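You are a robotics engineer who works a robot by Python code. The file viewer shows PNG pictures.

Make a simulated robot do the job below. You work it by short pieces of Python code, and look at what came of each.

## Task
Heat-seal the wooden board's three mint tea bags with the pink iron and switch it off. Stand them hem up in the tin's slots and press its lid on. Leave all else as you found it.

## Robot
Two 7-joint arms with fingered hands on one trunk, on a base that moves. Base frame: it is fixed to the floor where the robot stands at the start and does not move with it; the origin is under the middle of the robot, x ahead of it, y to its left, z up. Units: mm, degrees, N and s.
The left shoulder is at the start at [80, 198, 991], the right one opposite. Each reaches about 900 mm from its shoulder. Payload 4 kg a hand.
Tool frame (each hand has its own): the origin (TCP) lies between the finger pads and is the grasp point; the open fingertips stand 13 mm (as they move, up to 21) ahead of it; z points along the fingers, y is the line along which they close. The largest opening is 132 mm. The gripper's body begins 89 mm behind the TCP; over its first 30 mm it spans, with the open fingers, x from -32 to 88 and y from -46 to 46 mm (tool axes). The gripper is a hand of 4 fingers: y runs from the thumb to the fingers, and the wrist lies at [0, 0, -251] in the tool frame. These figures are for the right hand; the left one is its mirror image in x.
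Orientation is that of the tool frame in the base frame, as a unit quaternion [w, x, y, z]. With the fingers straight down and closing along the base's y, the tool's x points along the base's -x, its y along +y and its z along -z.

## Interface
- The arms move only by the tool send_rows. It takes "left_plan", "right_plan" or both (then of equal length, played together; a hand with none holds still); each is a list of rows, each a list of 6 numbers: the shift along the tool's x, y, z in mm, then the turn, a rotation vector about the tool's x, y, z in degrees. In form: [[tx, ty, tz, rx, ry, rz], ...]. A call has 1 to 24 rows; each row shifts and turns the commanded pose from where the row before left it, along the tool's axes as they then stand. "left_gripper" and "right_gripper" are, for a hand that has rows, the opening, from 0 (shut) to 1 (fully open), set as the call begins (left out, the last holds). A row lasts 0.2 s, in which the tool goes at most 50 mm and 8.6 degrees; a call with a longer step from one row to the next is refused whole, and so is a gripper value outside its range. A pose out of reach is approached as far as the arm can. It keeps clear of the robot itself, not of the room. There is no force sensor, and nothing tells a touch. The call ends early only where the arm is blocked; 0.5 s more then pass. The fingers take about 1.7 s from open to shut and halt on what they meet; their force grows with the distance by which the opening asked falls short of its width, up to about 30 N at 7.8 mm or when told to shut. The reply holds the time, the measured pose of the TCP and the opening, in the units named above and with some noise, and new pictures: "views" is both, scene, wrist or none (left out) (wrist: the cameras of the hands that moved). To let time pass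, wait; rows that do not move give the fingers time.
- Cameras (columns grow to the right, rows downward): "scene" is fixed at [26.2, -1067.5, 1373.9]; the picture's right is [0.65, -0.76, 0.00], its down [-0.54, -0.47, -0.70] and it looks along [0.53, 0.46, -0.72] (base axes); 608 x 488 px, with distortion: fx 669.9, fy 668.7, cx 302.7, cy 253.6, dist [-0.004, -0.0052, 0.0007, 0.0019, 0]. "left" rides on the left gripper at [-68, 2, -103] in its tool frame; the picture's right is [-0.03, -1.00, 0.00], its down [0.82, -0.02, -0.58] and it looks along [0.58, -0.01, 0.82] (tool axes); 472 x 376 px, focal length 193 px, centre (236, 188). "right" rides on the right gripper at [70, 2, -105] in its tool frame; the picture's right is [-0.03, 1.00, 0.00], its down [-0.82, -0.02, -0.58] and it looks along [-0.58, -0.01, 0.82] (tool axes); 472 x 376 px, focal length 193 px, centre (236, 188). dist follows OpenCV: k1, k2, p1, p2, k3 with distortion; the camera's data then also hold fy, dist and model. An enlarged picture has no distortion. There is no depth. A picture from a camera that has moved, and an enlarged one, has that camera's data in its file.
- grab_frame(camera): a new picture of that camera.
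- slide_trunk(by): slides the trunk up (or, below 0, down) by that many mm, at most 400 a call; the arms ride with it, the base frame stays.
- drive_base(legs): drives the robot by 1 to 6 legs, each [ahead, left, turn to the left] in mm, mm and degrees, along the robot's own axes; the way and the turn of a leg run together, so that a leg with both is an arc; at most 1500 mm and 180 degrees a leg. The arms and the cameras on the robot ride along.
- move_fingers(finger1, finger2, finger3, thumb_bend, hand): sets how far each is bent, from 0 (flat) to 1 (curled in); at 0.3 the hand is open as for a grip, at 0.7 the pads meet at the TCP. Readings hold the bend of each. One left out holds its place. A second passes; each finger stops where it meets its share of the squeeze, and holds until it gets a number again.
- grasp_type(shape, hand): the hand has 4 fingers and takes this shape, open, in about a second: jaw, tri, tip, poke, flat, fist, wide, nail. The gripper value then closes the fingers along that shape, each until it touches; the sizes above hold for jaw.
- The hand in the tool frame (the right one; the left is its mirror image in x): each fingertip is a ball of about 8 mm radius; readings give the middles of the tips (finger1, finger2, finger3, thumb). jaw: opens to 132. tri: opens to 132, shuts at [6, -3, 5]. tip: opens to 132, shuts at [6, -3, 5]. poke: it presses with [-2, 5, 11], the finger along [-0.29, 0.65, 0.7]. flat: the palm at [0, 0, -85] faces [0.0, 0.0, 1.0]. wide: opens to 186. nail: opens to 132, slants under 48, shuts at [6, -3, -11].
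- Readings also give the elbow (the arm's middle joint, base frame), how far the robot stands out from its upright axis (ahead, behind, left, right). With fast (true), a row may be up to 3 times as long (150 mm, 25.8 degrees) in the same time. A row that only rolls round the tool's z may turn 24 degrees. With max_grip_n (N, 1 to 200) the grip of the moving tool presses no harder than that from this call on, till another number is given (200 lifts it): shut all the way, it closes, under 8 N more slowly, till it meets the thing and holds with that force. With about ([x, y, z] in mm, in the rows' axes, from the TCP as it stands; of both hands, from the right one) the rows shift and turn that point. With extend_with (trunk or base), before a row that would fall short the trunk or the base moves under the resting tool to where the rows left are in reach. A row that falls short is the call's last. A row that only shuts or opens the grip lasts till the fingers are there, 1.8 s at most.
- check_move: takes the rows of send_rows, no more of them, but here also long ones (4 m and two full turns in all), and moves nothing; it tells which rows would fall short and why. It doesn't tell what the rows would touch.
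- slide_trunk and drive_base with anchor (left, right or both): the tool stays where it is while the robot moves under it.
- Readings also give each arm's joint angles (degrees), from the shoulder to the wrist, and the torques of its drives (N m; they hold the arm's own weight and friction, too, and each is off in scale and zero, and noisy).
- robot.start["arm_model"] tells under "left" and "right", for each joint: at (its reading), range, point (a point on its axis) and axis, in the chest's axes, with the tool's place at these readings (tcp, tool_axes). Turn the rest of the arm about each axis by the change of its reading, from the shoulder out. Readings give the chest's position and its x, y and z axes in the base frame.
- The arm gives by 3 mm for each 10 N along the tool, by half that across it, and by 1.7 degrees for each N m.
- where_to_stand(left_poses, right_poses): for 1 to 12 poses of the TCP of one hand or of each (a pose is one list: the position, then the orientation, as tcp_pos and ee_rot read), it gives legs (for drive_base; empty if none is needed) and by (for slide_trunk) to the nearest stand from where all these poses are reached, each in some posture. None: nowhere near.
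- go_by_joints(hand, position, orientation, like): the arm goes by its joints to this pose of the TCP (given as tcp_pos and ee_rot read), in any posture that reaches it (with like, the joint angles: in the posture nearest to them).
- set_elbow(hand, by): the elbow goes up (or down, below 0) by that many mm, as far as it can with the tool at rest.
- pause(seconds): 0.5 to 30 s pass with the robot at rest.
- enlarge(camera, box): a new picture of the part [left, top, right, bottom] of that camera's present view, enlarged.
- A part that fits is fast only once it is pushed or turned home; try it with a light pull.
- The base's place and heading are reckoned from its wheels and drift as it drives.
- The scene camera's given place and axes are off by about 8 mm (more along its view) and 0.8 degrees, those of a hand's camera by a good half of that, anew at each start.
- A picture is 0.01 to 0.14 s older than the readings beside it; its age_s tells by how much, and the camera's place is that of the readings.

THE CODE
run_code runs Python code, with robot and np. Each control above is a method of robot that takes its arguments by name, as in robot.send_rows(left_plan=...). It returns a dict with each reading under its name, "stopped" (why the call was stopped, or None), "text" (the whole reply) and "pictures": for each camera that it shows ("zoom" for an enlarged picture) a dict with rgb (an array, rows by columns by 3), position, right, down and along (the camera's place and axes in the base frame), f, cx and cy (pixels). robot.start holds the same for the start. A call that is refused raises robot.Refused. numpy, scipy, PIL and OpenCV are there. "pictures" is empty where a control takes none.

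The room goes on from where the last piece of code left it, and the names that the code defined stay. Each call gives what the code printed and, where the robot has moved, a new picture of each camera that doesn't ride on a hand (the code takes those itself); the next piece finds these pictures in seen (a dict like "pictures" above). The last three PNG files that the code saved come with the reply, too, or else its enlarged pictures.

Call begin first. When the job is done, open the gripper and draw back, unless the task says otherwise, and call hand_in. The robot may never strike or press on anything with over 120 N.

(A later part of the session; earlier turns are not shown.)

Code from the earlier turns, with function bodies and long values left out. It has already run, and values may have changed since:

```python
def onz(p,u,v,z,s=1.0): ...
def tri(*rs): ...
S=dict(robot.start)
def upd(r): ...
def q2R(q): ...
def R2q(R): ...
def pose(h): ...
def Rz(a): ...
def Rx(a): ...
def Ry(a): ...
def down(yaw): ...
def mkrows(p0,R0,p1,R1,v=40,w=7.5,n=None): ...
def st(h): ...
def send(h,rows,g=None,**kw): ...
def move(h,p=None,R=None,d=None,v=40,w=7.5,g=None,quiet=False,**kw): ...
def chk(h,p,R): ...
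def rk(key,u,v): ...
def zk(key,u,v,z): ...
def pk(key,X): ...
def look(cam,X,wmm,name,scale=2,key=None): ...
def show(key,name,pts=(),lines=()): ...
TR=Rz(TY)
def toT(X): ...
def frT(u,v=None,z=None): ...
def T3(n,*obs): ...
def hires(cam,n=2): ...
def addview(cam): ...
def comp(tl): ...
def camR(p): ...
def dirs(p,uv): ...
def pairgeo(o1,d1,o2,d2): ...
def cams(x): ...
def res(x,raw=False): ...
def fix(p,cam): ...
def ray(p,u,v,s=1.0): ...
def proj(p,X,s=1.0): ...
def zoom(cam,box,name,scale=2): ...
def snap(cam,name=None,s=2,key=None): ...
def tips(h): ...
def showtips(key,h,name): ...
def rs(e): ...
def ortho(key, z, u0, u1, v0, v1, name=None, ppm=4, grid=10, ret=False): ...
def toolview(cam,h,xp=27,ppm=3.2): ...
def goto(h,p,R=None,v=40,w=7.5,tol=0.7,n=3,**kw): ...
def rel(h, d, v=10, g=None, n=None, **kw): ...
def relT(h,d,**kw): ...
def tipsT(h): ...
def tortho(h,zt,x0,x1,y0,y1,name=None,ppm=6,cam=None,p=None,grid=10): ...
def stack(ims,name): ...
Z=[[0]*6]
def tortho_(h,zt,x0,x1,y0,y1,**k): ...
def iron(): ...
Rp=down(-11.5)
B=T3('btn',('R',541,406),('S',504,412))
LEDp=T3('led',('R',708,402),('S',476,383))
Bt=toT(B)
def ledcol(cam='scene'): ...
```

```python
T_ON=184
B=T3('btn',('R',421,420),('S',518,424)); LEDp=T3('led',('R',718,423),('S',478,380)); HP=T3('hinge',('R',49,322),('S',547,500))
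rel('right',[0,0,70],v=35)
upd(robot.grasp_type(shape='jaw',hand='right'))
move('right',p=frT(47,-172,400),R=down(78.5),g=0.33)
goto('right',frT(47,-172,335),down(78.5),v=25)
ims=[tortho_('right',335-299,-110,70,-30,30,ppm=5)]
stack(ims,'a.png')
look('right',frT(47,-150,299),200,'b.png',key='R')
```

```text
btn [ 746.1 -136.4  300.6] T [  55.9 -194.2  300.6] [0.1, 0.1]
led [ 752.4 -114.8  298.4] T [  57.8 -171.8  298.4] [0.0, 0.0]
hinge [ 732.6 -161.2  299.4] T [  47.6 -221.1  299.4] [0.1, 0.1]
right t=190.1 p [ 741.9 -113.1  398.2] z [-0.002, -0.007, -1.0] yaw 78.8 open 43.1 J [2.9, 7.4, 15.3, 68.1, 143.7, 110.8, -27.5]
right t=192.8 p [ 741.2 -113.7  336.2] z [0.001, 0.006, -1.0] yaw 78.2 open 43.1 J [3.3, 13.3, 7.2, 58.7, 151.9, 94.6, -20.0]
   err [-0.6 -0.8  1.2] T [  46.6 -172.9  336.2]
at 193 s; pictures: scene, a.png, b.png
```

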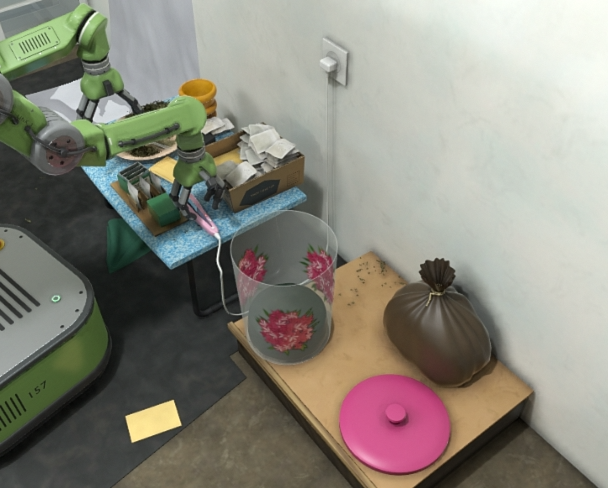

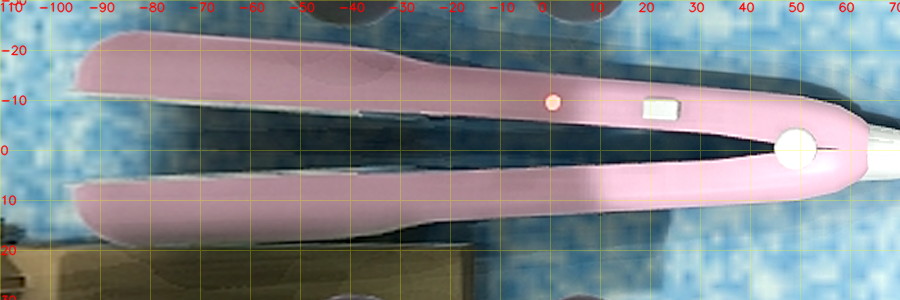

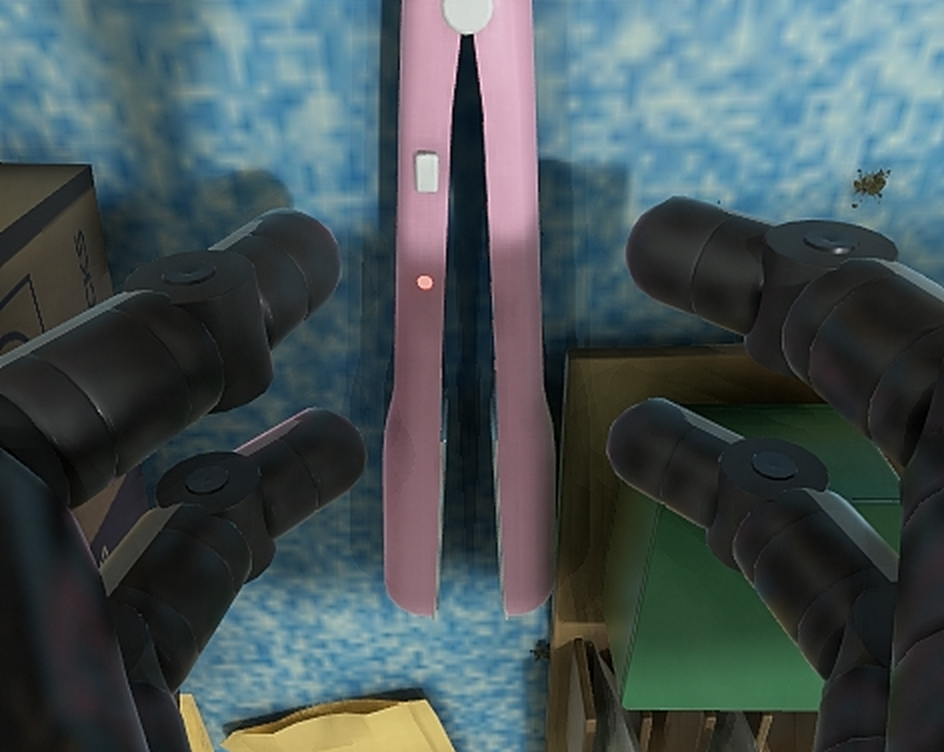

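```python
Rg=down(77.4)
goto('right',frT(47.8,-173,296.8),Rg,v=10); print(S['right_joint torques'][:4])
send('right',Z*2,g=0,max_grip_n=2.2); upd(robot.pause(seconds=1.5)); print(S['right_fingertips'])
def iron(): return tortho_('right',-2.5,-115,65,-25,25,ppm=5)
ims=[iron()]
rel('right',[0,0,12],v=4); upd(robot.pause(seconds=1)); ims.append(iron()); print(S['right_fingertips'])
send('right',Z,g=0,max_grip_n=30); upd(robot.pause(seconds=1)); ims.append(iron())
send('right',Z,g=0,max_grip_n=2.4); upd(robot.pause(seconds=2)); ims.append(iron()); print(S['right_fingertips'])
stack(ims,'a.png'); print(S['time'])
look('scene',frT(50,-150,310),240,'b.png',scale=1.6,key='S')
```

```text
right t=195.0 p [ 742.6 -113.8  297.1] z [0.002, 0.001, -1.0] yaw 77.3 open 43.1 J [3.4, 19.8, 1.2, 49.0, 156.3, 82.7, -14.2]
   err [0.3 0.3 0.3] T [  48.  -172.7  297.1]
[-0.51, 12.71, 9.01, 5.67]
[[17.5, 21.5, 5.5], [-17.6, 21.3, 5.6], [-17.8, -22.7, 4.8], [17.7, -19.8, 4.4]]
[[17.5, 21.5, 5.5], [-17.8, 21.3, 5.2], [-17.8, -22.7, 4.8], [18.4, -18.8, 4.8]]
[[18.0, 19.8, 4.1], [-17.7, 20.7, 5.1], [-17.8, -23.2, 4.7], [17.7, -20.1, 4.9]]
204.7
at 205 s; pictures: scene, a.png, b.png
```

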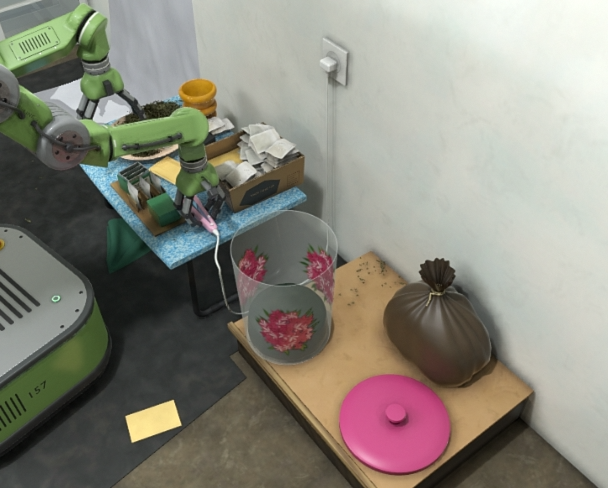

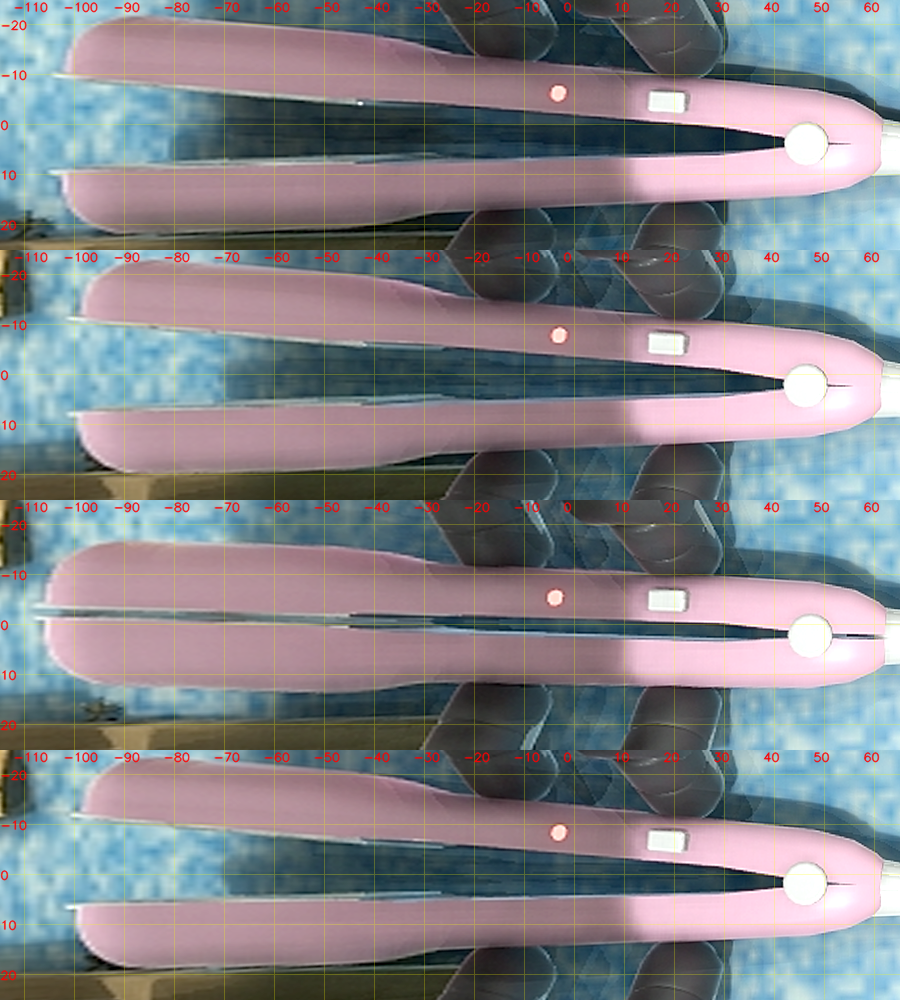

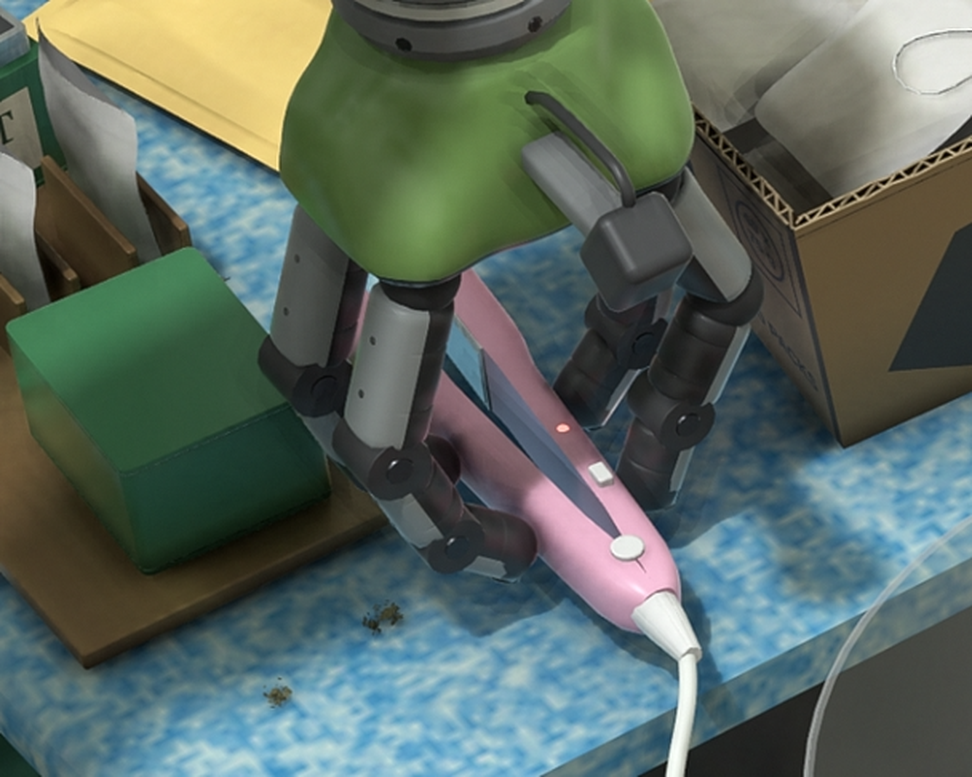

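```python
send('right',Z,g=0,max_grip_n=15)
rel('right',[0,0,70],v=14)
Rs=down(78.5+1.6)
move('right',p=frT(9,-95,382),R=Rs,v=14,w=2)
move('left',p=frT(-5,55,425),R=down(78.5))
send('right',Z,g=0,max_grip_n=2.4); upd(robot.pause(seconds=1.5))
goto('right',frT(7,-95,380),Rs,v=10,n=2)
stack([iron()],'c.png')
look('right',frT(9,-24,362),110,'a.png',key='R')
look('left',frT(9,-24,362),110,'b.png',key='L')
```

```text
right t=208.7 p [720.1 -30.6 383. ] z [0.0, 0.003, -1.0] yaw 79.9 open 22.9 J [-8.5, 4.3, 14.9, 70.1, 145.3, 108.3, -15.9]
left t=209.6 p [734.4 118.8 425.3] z [-0.001, 0.002, -1.0] yaw 78.6 open 132.1 J [-24.0, 14.9, 11.8, 67.1, 141.9, 114.8, -25.7]
right t=213.1 p [717.5 -29.4 378.5] z [0.003, -0.003, -1.0] yaw 79.9 open 25.9 J [-8.7, 4.3, 14.5, 69.9, 145.5, 107.4, -15.3]
   err [-0.4  0.1 -1.5] T [  6.6 -95.  378.5]
at 213 s; pictures: scene, c.png, a.png, b.png
```

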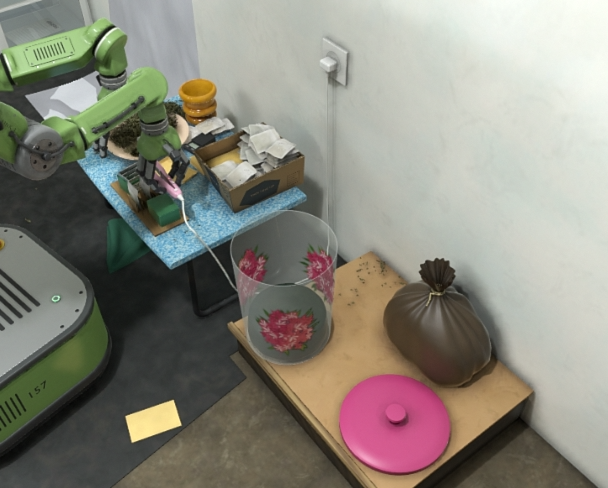

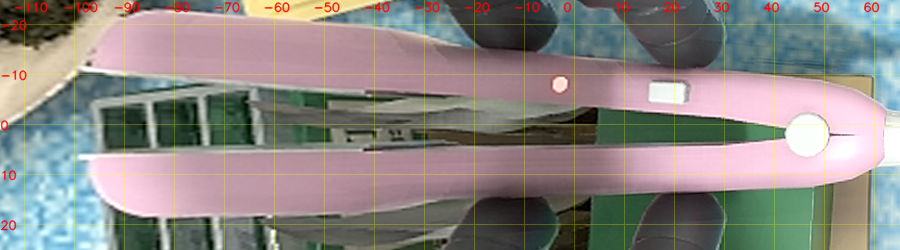

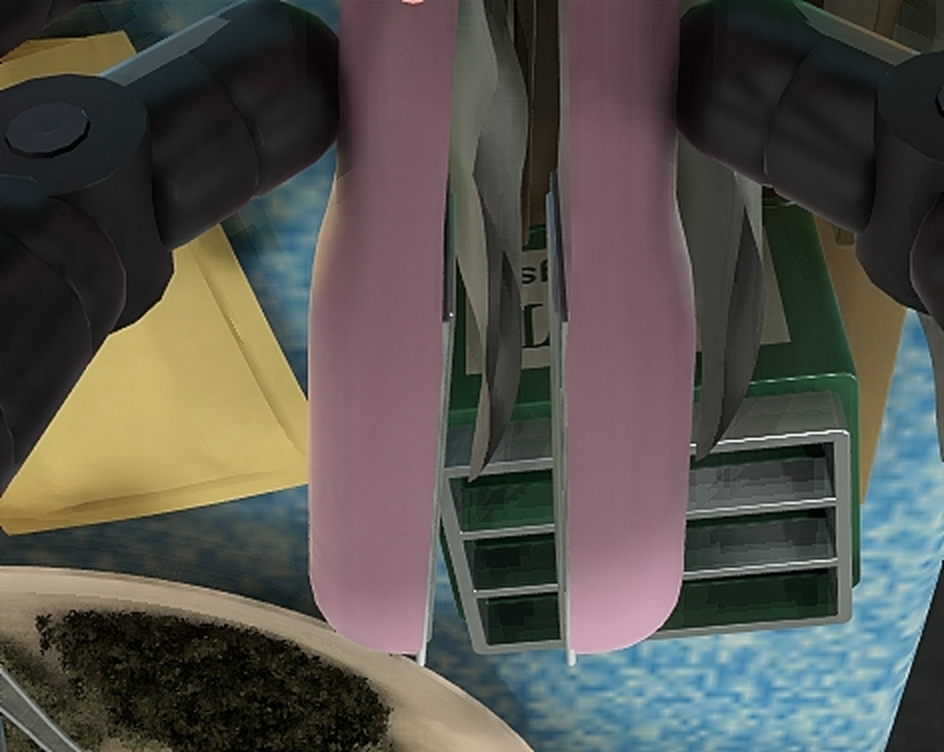

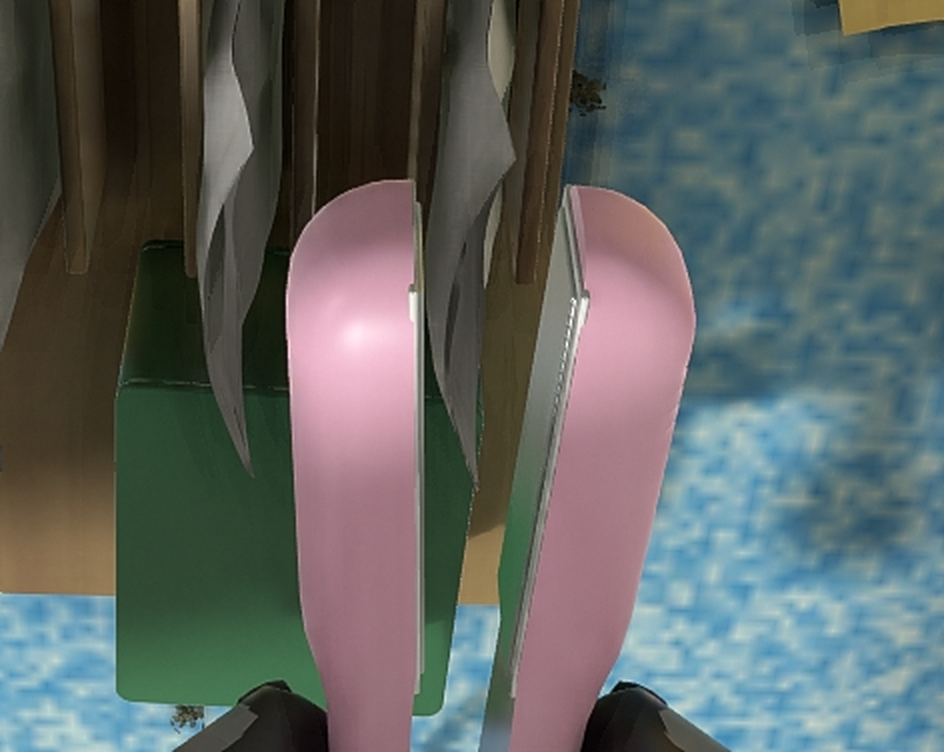

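```python
def inhand(X,h='right'):
    P,R=pose(h); return R.T@(np.array(X)-P)
c=[T3('far tip top',('R',422,665),('L',587,294)),T3('near tip top',('R',572,665),('L',413,288)),
T3('far rear top',('R',447,319),('L',513,697)),T3('near rear top',('R',565,322),('L',416,693))]
for X in c: print(inhand(X))
T3('b3 L',('R',471,481),('L',516,158)); T3('b3 R',('R',472,172),('L',476,490))
T3('b2 L',('R',697,459),('L',254,148)); T3('b2 R',('R',738,172),('L',254,477))
# plate's lower tip corner: along the left ray, at the v of the top corner
for uv,X in (((567,187),c[0]),((416,200),c[1])):
    o,d=rk('L',*uv); o=toT(o); d=TR.T@d; t=(toT(X)[1]-o[1])/d[1]; print('low',o+t*d)
o,d=rk('R',552,178); o=toT(o); d=TR.T@d; t=(toT(c[3])[1]-o[1])/d[1]; print('low rear',o+t*d)
```

```text
far tip top [747.   65.7 380.9] T [ 16.6   4.  380.9] [1.2, 1.2]
near tip top [729.8  69.2 380.7] T [ -1.    4.  380.7] [1.2, 1.2]
far rear top [731.9   8.6 382.7] T [ 13.2 -54.9 382.7] [1.2, 1.2]
near rear top [720.9  11.1 382.8] T [  1.8 -54.7 382.8] [1.1, 1.1]
[-98.8 -12.4  -2.6]
[-99.2   5.2  -2.5]
[-39.9  -7.5  -4.3]
[-40.4   3.8  -4.4]
b3 L [741.2  65.7 355.2] T [ 10.8   2.9 355.2] [1.3, 1.3]
b3 R [730.1  14.9 354.3] T [ 10.1 -49.1 354.3] [0.7, 0.7]
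b2 L [712.   70.1 352.7] T [-18.7   1.4 352.7] [1.4, 1.4]
b2 R [701.7  21.2 353.7] T [-19.  -48.6 353.7] [1.6, 1.6]
low [ 17.2   4.  362.2]
low [  0.7   4.  365.3]
low rear [  0.9 -54.7 361.8]
at 213 s; pictures: none, as the robot has not moved
```

```python
def lamp():
    P,R=pose('right'); X=P+R@np.array([-2.5,-8.3,-2.5])
    p=snap('right'); u,v=proj(p,X)
    z=fix(robot.enlarge(camera='right',box=[int(u-40),int(v-32),int(u+40),int(v+32)])['pictures']['zoom'],'right')
    u,v=proj(z,X); return z['rgb'][int(v)-40:int(v)+40,int(u)-40:int(u)+40]
L=[]
for i in range(10):
    L.append(lamp()); upd(robot.pause(seconds=3.3))
print(S['time'],[l.reshape(-1,3)[l.reshape(-1,3).sum(1).argmax()].tolist() for l in L])
stack([np.hstack(L)],'a.png'); stack([iron()],'b.png')
```

```text
246.1 [[222, 163, 155], [255, 195, 188], [212, 158, 153], [253, 189, 183], [255, 195, 188], [237, 242, 232], [239, 245, 234], [234, 242, 230], [243, 249, 238], [251, 255, 245]]
at 246 s; pictures: scene, a.png, b.png
```

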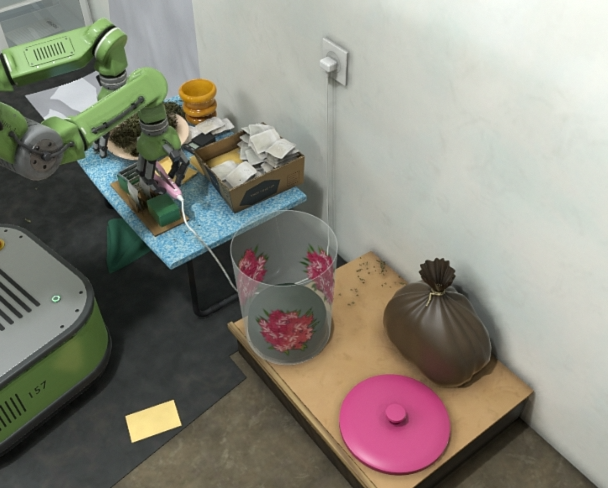

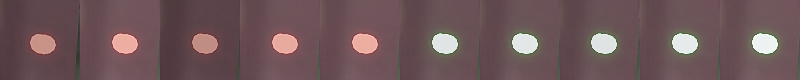

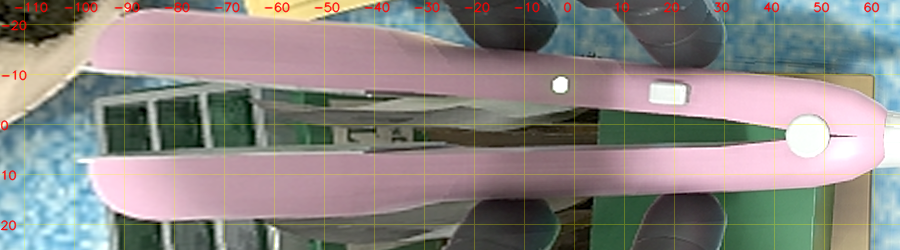

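```python
goto('right',frT(7.6,-92.7,374),Rs,v=5,n=2,tol=0.6)
rel('right',[0,0,-10],v=4); print(toT(pose('right')[0]))
look('left',frT(9,-24,355),90,'c.png',key='L')
p=pose('right')[0]; rel('right',frT(7.6,-92.7,353.6)-p,v=4); print(toT(pose('right')[0]),S['time'])
look('right',frT(9,-24,355),90,'a.png',key='R')
look('left',frT(9,-24,350),90,'b.png',key='L')
```

```text
right t=247.6 p [719.4 -28.4 374.5] z [-0.002, -0.004, -1.0] yaw 79.9 open 25.9 J [-8.9, 5.2, 13.8, 68.8, 146.0, 106.3, -14.5]
   err [ 0.4 -1.   0.5] T [  8.2 -93.6 374.5]
[  6.8 -91.9 365.1]
[ 11.3 -91.8 352.8] 249.7
at 250 s; pictures: scene, c.png, a.png, b.png
```

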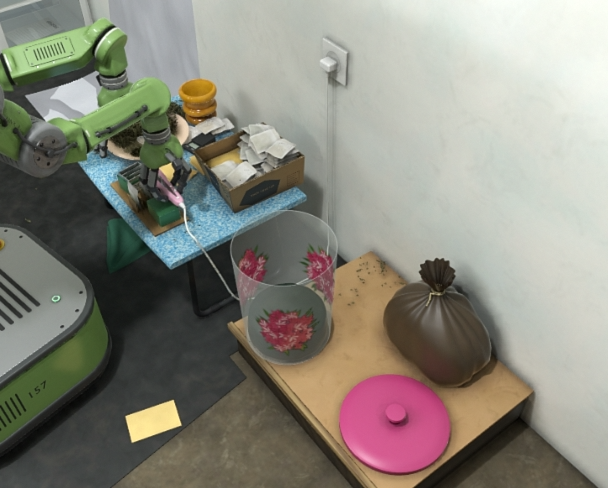

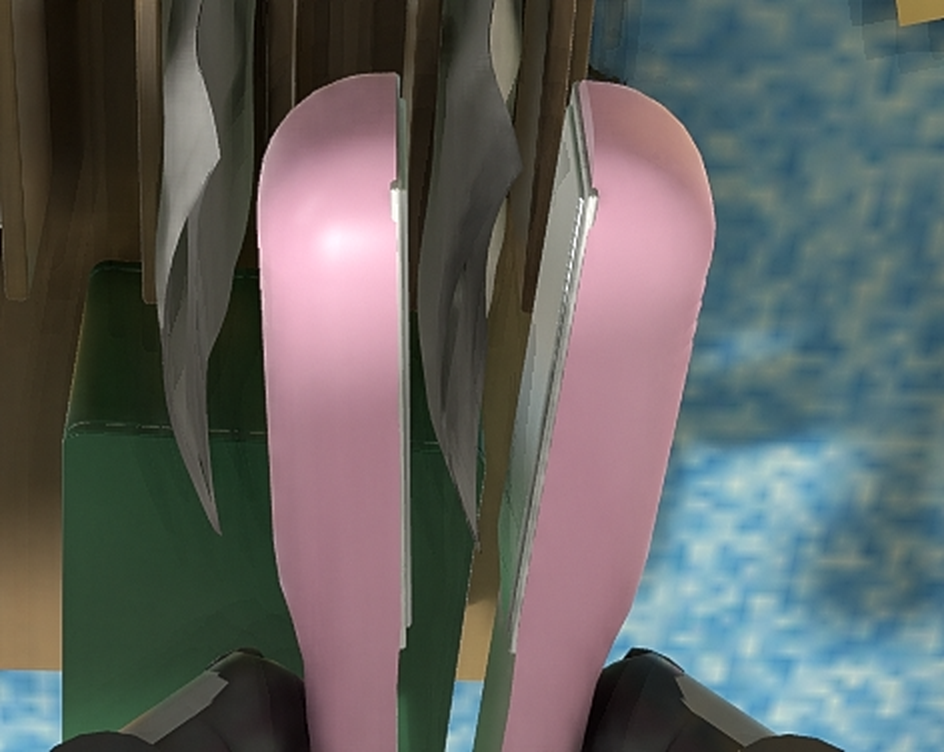

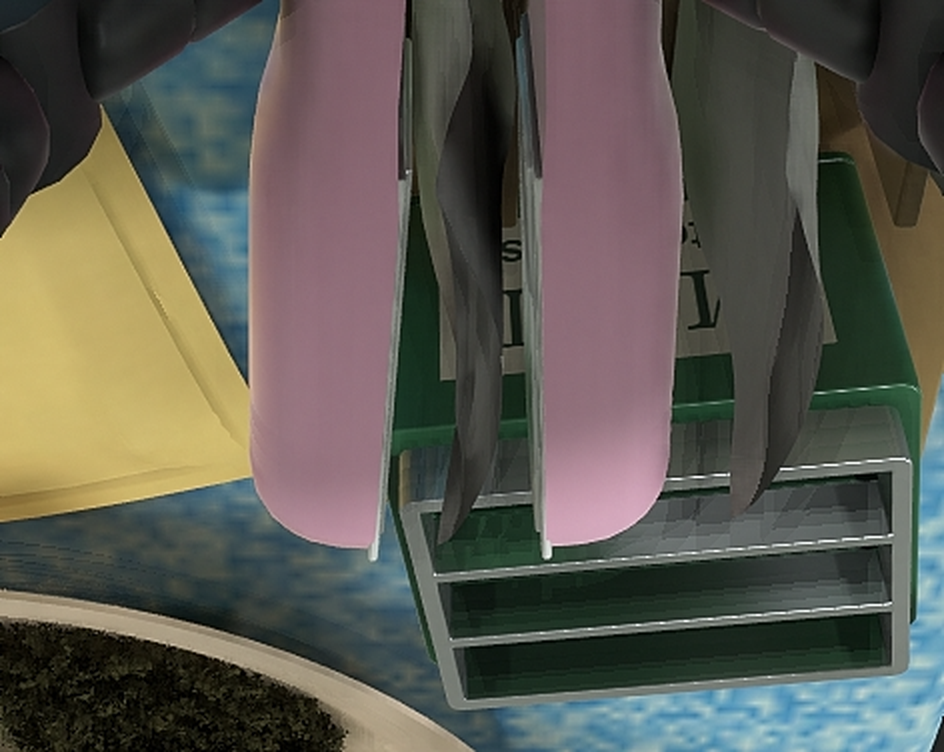

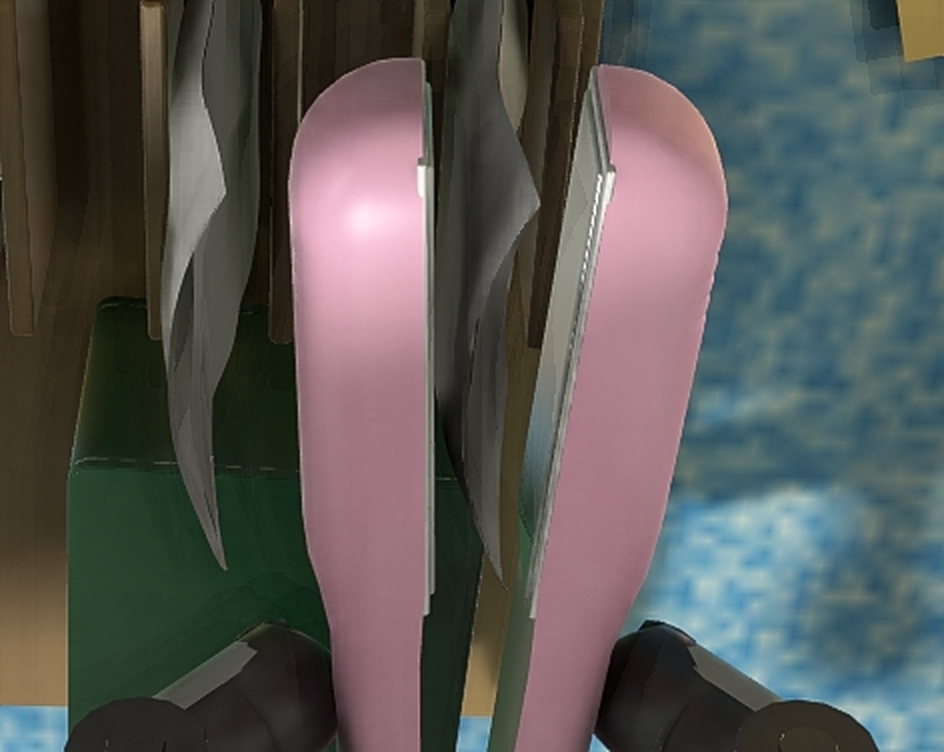

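```python
T3('far tip top',('R',372,560),('L',612,170));T3('near tip top',('R',547,559),('L',421,160))
T3('far rear top',('R',403,177),('L',532,617));T3('near rear top',('R',537,180),('L',426,614))
T3('b3 L',('R',440,547),('L',540,204)); T3('b3 R',('R',441,170),('L',503,582))
relT('right',[-2,0,0.3]); print(toT(pose('right')[0]),S['time'])
t0=S['time']; send('right',Z,g=0,max_grip_n=30); print(S['time']-t0,S['right_fingertips'])
upd(robot.pause(seconds=1.0))
look('left',frT(9,-24,350),90,'c.png',key='Lc')
upd(robot.pause(seconds=1.3))
send('right',Z,g=0,max_grip_n=2.4); print(S['time']-t0); upd(robot.pause(seconds=1.0)); print(S['right_fingertips'])
look('right',frT(9,-24,355),90,'a.png',key='R')
look('left',frT(9,-24,350),90,'b.png',key='L')
```

```text
far tip top [750.7  67.4 354.3] T [ 19.8   6.4 354.3] [0.2, 0.2]
near tip top [732.6  71.4 354. ] T [  1.3   6.8 354. ] [0.2, 0.2]
far rear top [735.5  10.7 356.1] T [ 16.2 -52.1 356.1] [0.3, 0.3]
near rear top [724.1  13.3 356.2] T [  4.5 -51.9 356.2] [0.2, 0.2]
b3 L [743.2  65.2 355.2] T [ 12.9   2.8 355.2] [0.4, 0.4]
b3 R [732.7  13.6 353. ] T [ 12.9 -49.8 353. ] [0.3, 0.3]
[  7.9 -92.  352.5] 250.1
0.700000000000017 [[17.4, 16.7, 3.4], [-17.7, 16.2, 2.9], [-17.9, -18.2, 4.2], [17.6, -15.8, 3.5]]
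3.9000000000000057
[[18.0, 20.3, 4.4], [-18.4, 20.9, 4.7], [-18.2, -21.7, 5.1], [18.5, -20.4, 4.9]]
at 255 s; pictures: scene, c.png, a.png, b.png
```

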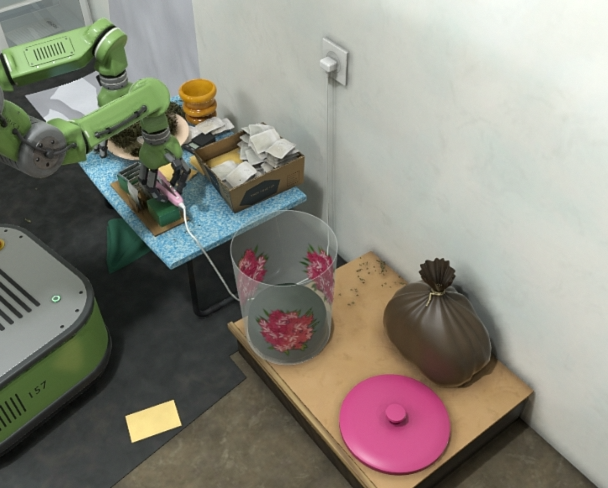

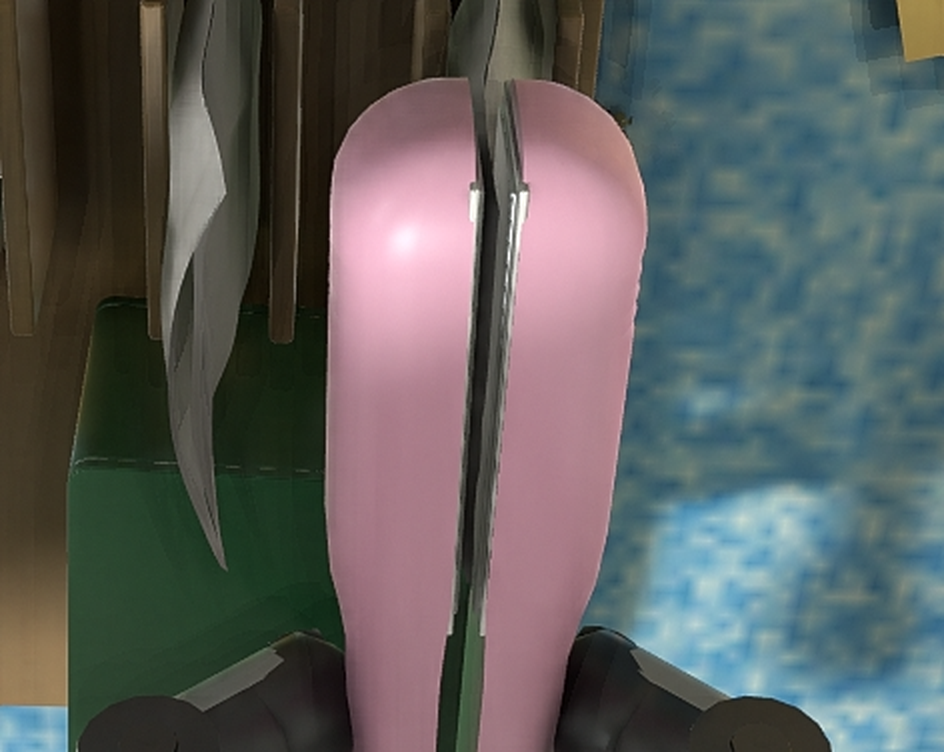

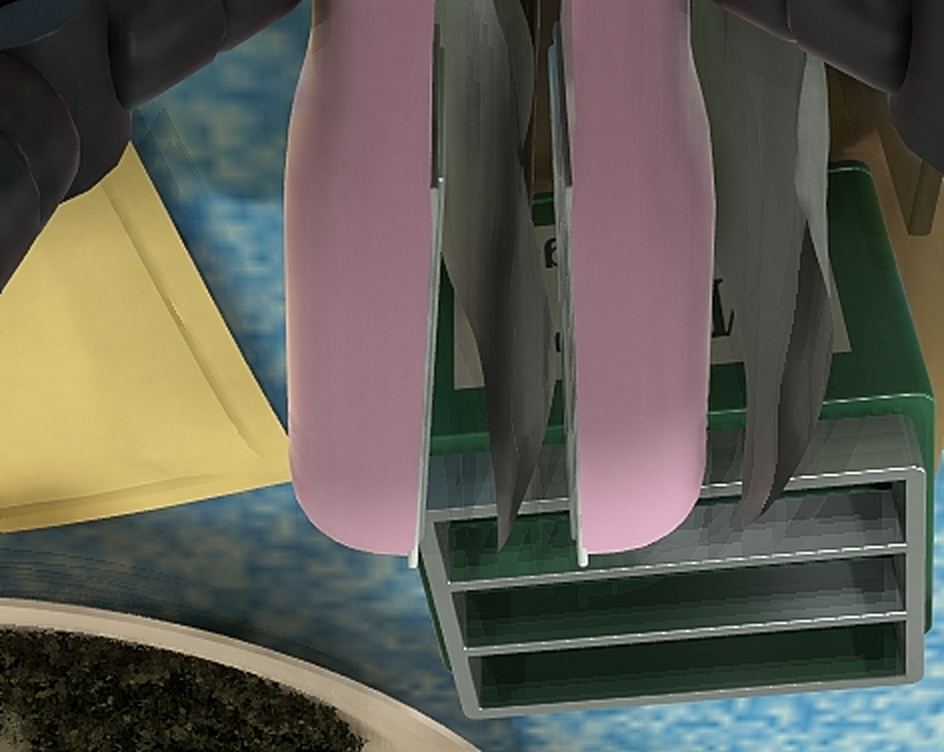

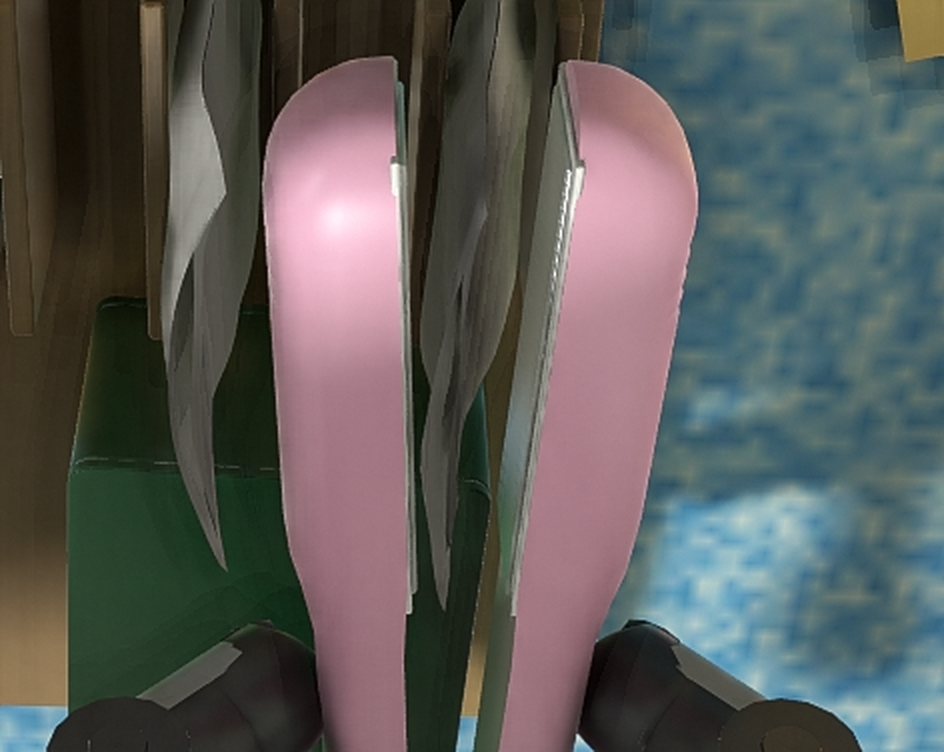

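```python
T3('b3 L',('R',500,551),('L',486,212))
T3('far tip top',('R',412,567),('L',582,163));T3('near tip top',('R',583,566),('L',396,158))
rel('right',[0,0,30],v=5)
relT('right',[0,-60,8],v=14)
move('left',p=frT(-50,20,420),R=down(78.5))
look('left',frT(9,-24,345),80,'a.png',key='L')
look('right',frT(9,-24,345),80,'b.png',key='R')
look('scene',frT(-18,-24,340),120,'c.png',scale=1.6,key='S')
```

```text
b3 L [737.5  65.8 356. ] T [  7.2   2.2 356. ] [0.8, 0.8]
far tip top [747.4  68.9 354.6] T [ 16.3   7.3 354.6] [0.7, 0.7]
near tip top [729.7  72.4 354.5] T [ -1.8   7.2 354.5] [0.8, 0.8]
left t=259.6 p [685.2  96.4 420.9] z [0.0, 0.003, -1.0] yaw 78.6 open 132.1 J [-29.5, 7.7, 13.8, 74.0, 140.5, 117.1, -21.4]
at 260 s; pictures: scene, a.png, b.png, c.png
```

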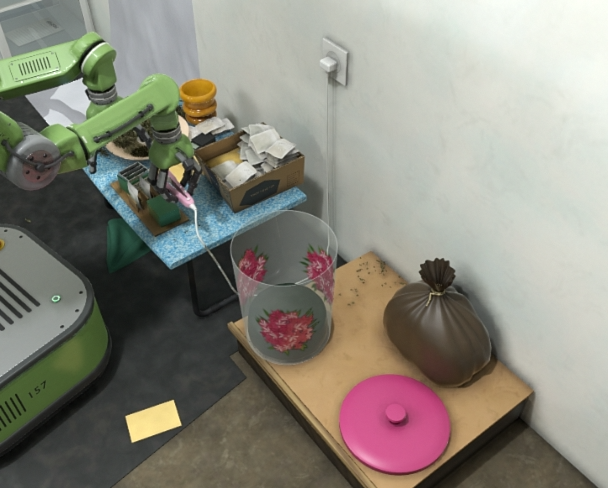

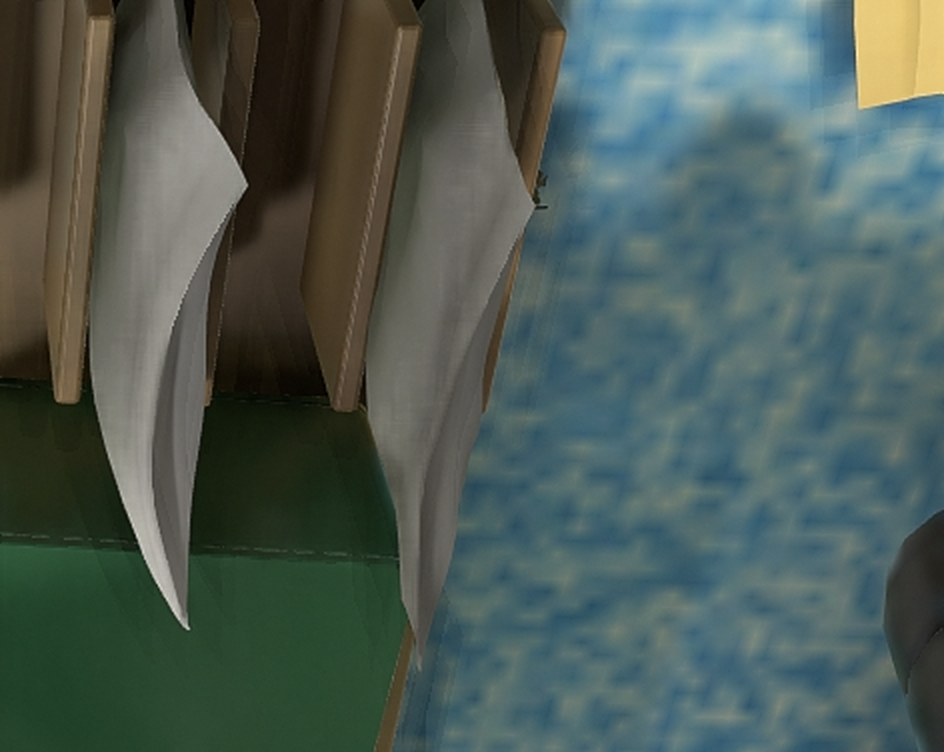

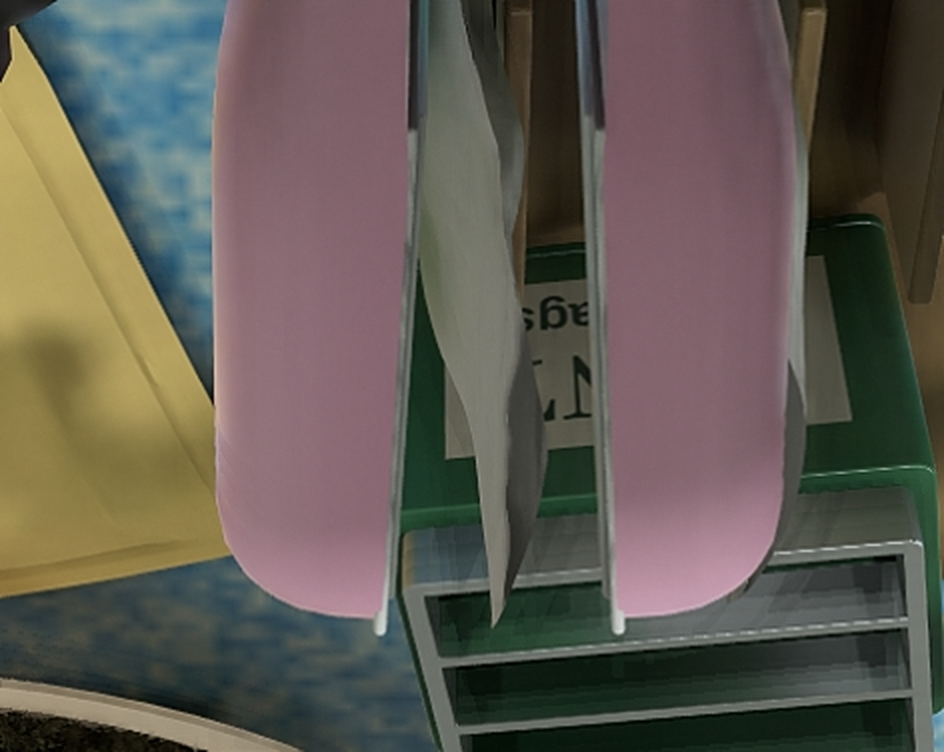

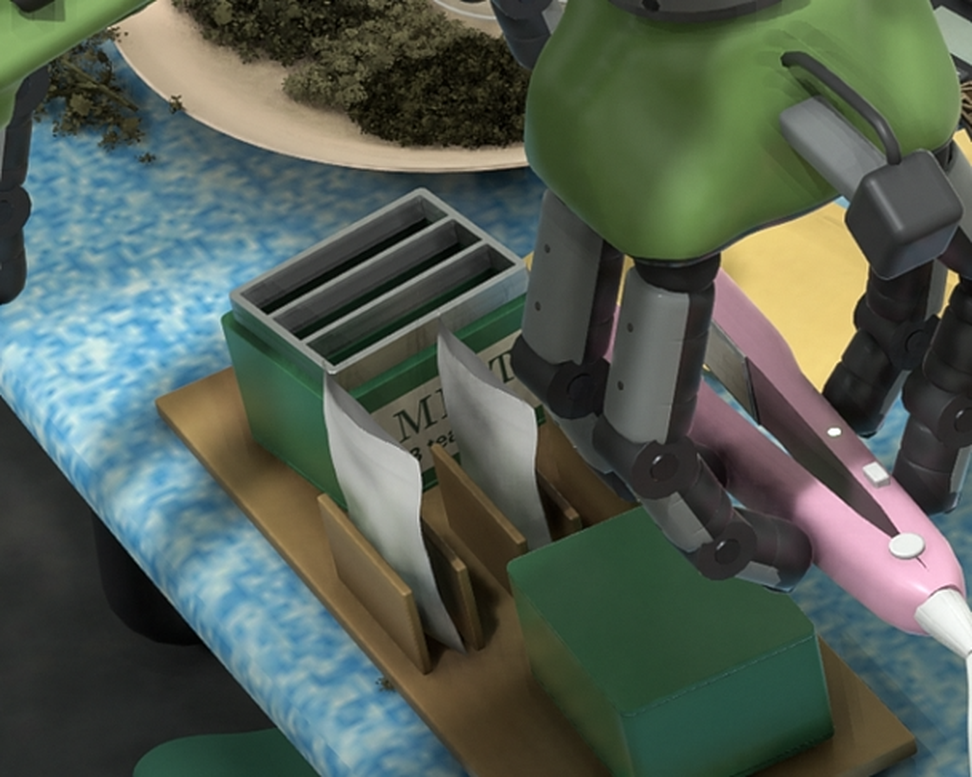

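```python
relT('right',[10,-45,15],v=14)
move('left',p=frT(-8,-60,405),R=down(78.5))
look('left',frT(-8,-24,350),75,'a.png',key='L')
move('left',p=frT(-30,0,430),R=down(78.5))
move('left',p=frT(-60,0,410),R=down(150))
look('left',frT(0,-24,345),90,'b.png',key='L2')
look('scene',frT(-18,-24,340),120,'c.png',scale=1.6,key='S')
```

```text
left t=262.2 p [709.5   7.6 403.8] z [-0.003, 0.003, -1.0] yaw 78.4 open 132.1 J [-37.2, 25.9, 5.2, 55.0, 147.1, 104.3, -7.2]
left t=263.0 p [700.8  71.7 429.7] z [0.005, -0.006, -1.0] yaw 78.6 open 132.1 J [-31.2, 12.2, 13.4, 69.6, 141.3, 116.4, -19.3]
left t=265.4 p [671.9  74.6 409.8] z [-0.005, 0.005, -1.0] yaw 150.2 open 132.1 J [-33.1, 9.6, 9.4, 75.1, 141.3, 115.6, 54.6]
at 265 s; pictures: scene, a.png, b.png, c.png
```

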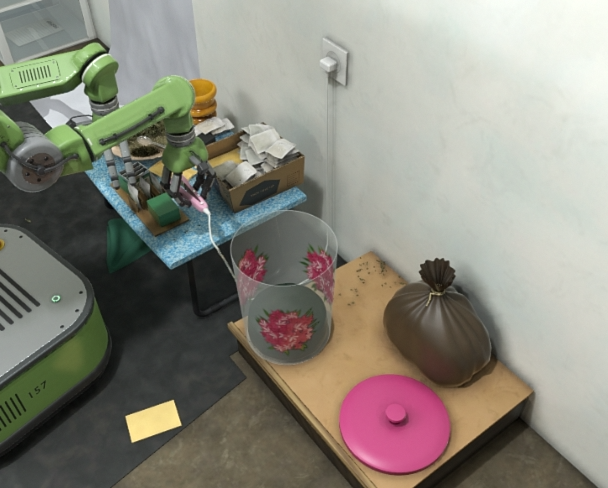

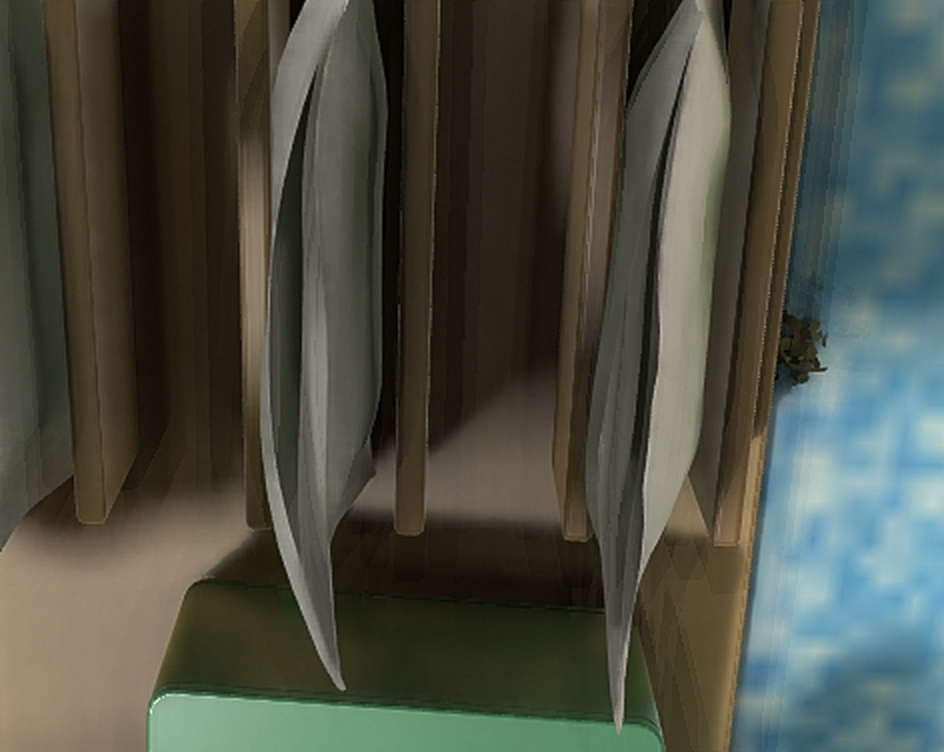

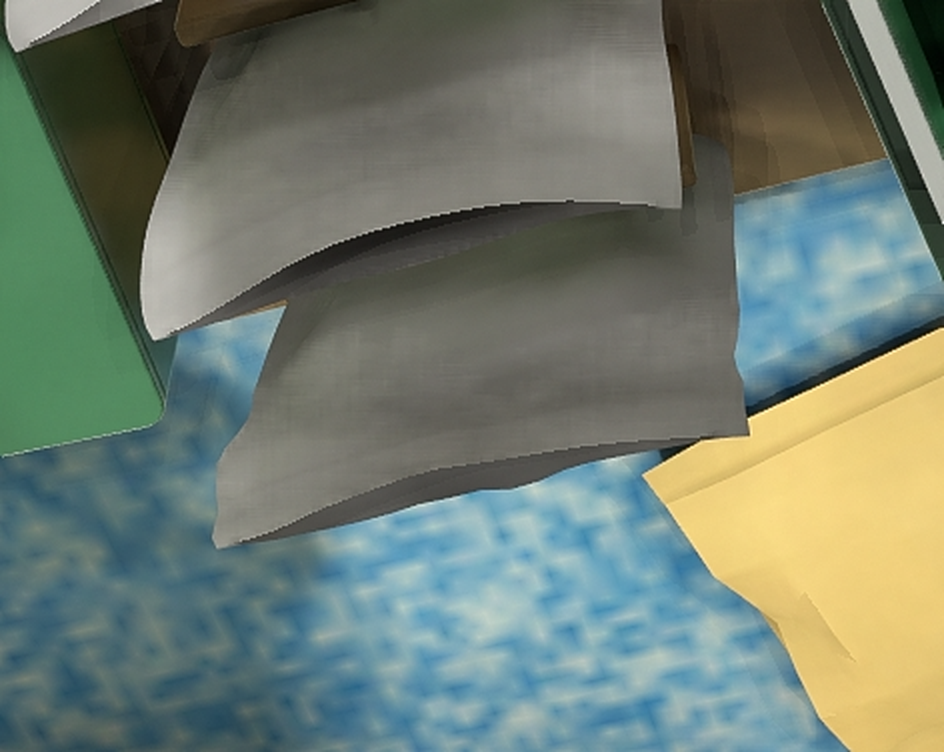

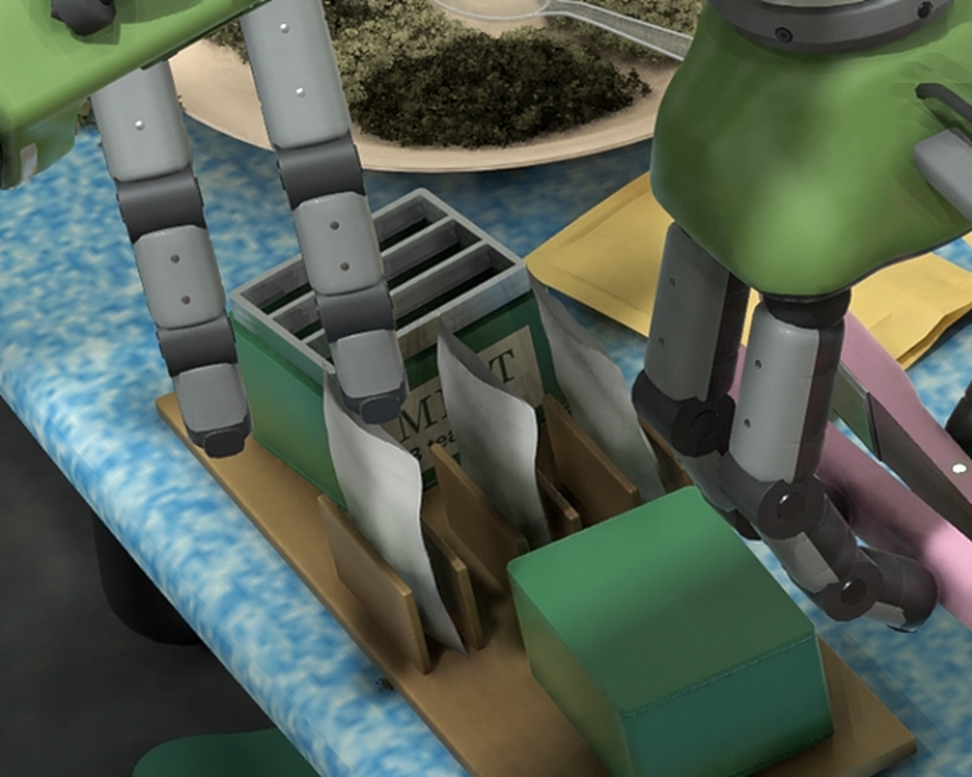

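```python
T3('b3 L',('L2',749,435),('S',531,277)); T3('b3 R',('L2',217,547),('L',618,733))
T3('b2 L',('L2',681,208),('S',441,316)); T3('b2 R',('L2',155,340),('L',344,689))
move('left',p=frT(-40,50,430),R=down(78.5))
move('left',p=frT(0,45,425),R=down(78.5))
move('right',p=frT(5,-93,395),R=Rs,v=14)
goto('right',frT(5,-93,376),Rs,v=6,n=2)
stack([iron()],'c.png')
look('right',frT(7,-24,362),90,'a.png',key='R')
look('left',frT(7,-24,362),90,'b.png',key='L')
```

```text
b3 L [738.5  64.  350.9] T [  8.5   0.7 350.9] [0.9, 0.9]
b3 R [724.5  13.4 354.8] T [  4.9 -51.7 354.8] [0.4, 0.4]
b2 L [712.8  69.5 350.3] T [-17.8   1.  350.3] [0.2, 0.2]
b2 R [701.8  20.4 352.2] T [-18.7 -49.4 352.2] [0.3, 0.3]
left t=267.9 p [701.2 121.7 430. ] z [0.003, -0.003, -1.0] yaw 78.0 open 132.1 J [-25.3, 6.0, 17.2, 73.5, 139.8, 118.8, -27.1]
left t=268.8 p [738.9 109.9 425.6] z [-0.001, 0.002, -1.0] yaw 78.6 open 132.1 J [-24.9, 15.8, 13.3, 63.9, 142.5, 113.8, -24.1]
right t=270.9 p [715.5 -27.7 396.2] z [0.005, -0.003, -1.0] yaw 80.0 open 26.4 J [-9.1, 2.0, 17.4, 72.4, 143.4, 111.5, -17.0]
right t=272.9 p [716.4 -27.1 376.5] z [-0.003, 0.003, -1.0] yaw 80.2 open 26.3 J [-8.9, 4.3, 14.7, 69.1, 146.2, 106.9, -15.2]
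   err [0.  0.  0.5] T [  5.  -93.  376.5]
at 273 s; pictures: scene, c.png, a.png, b.png
```

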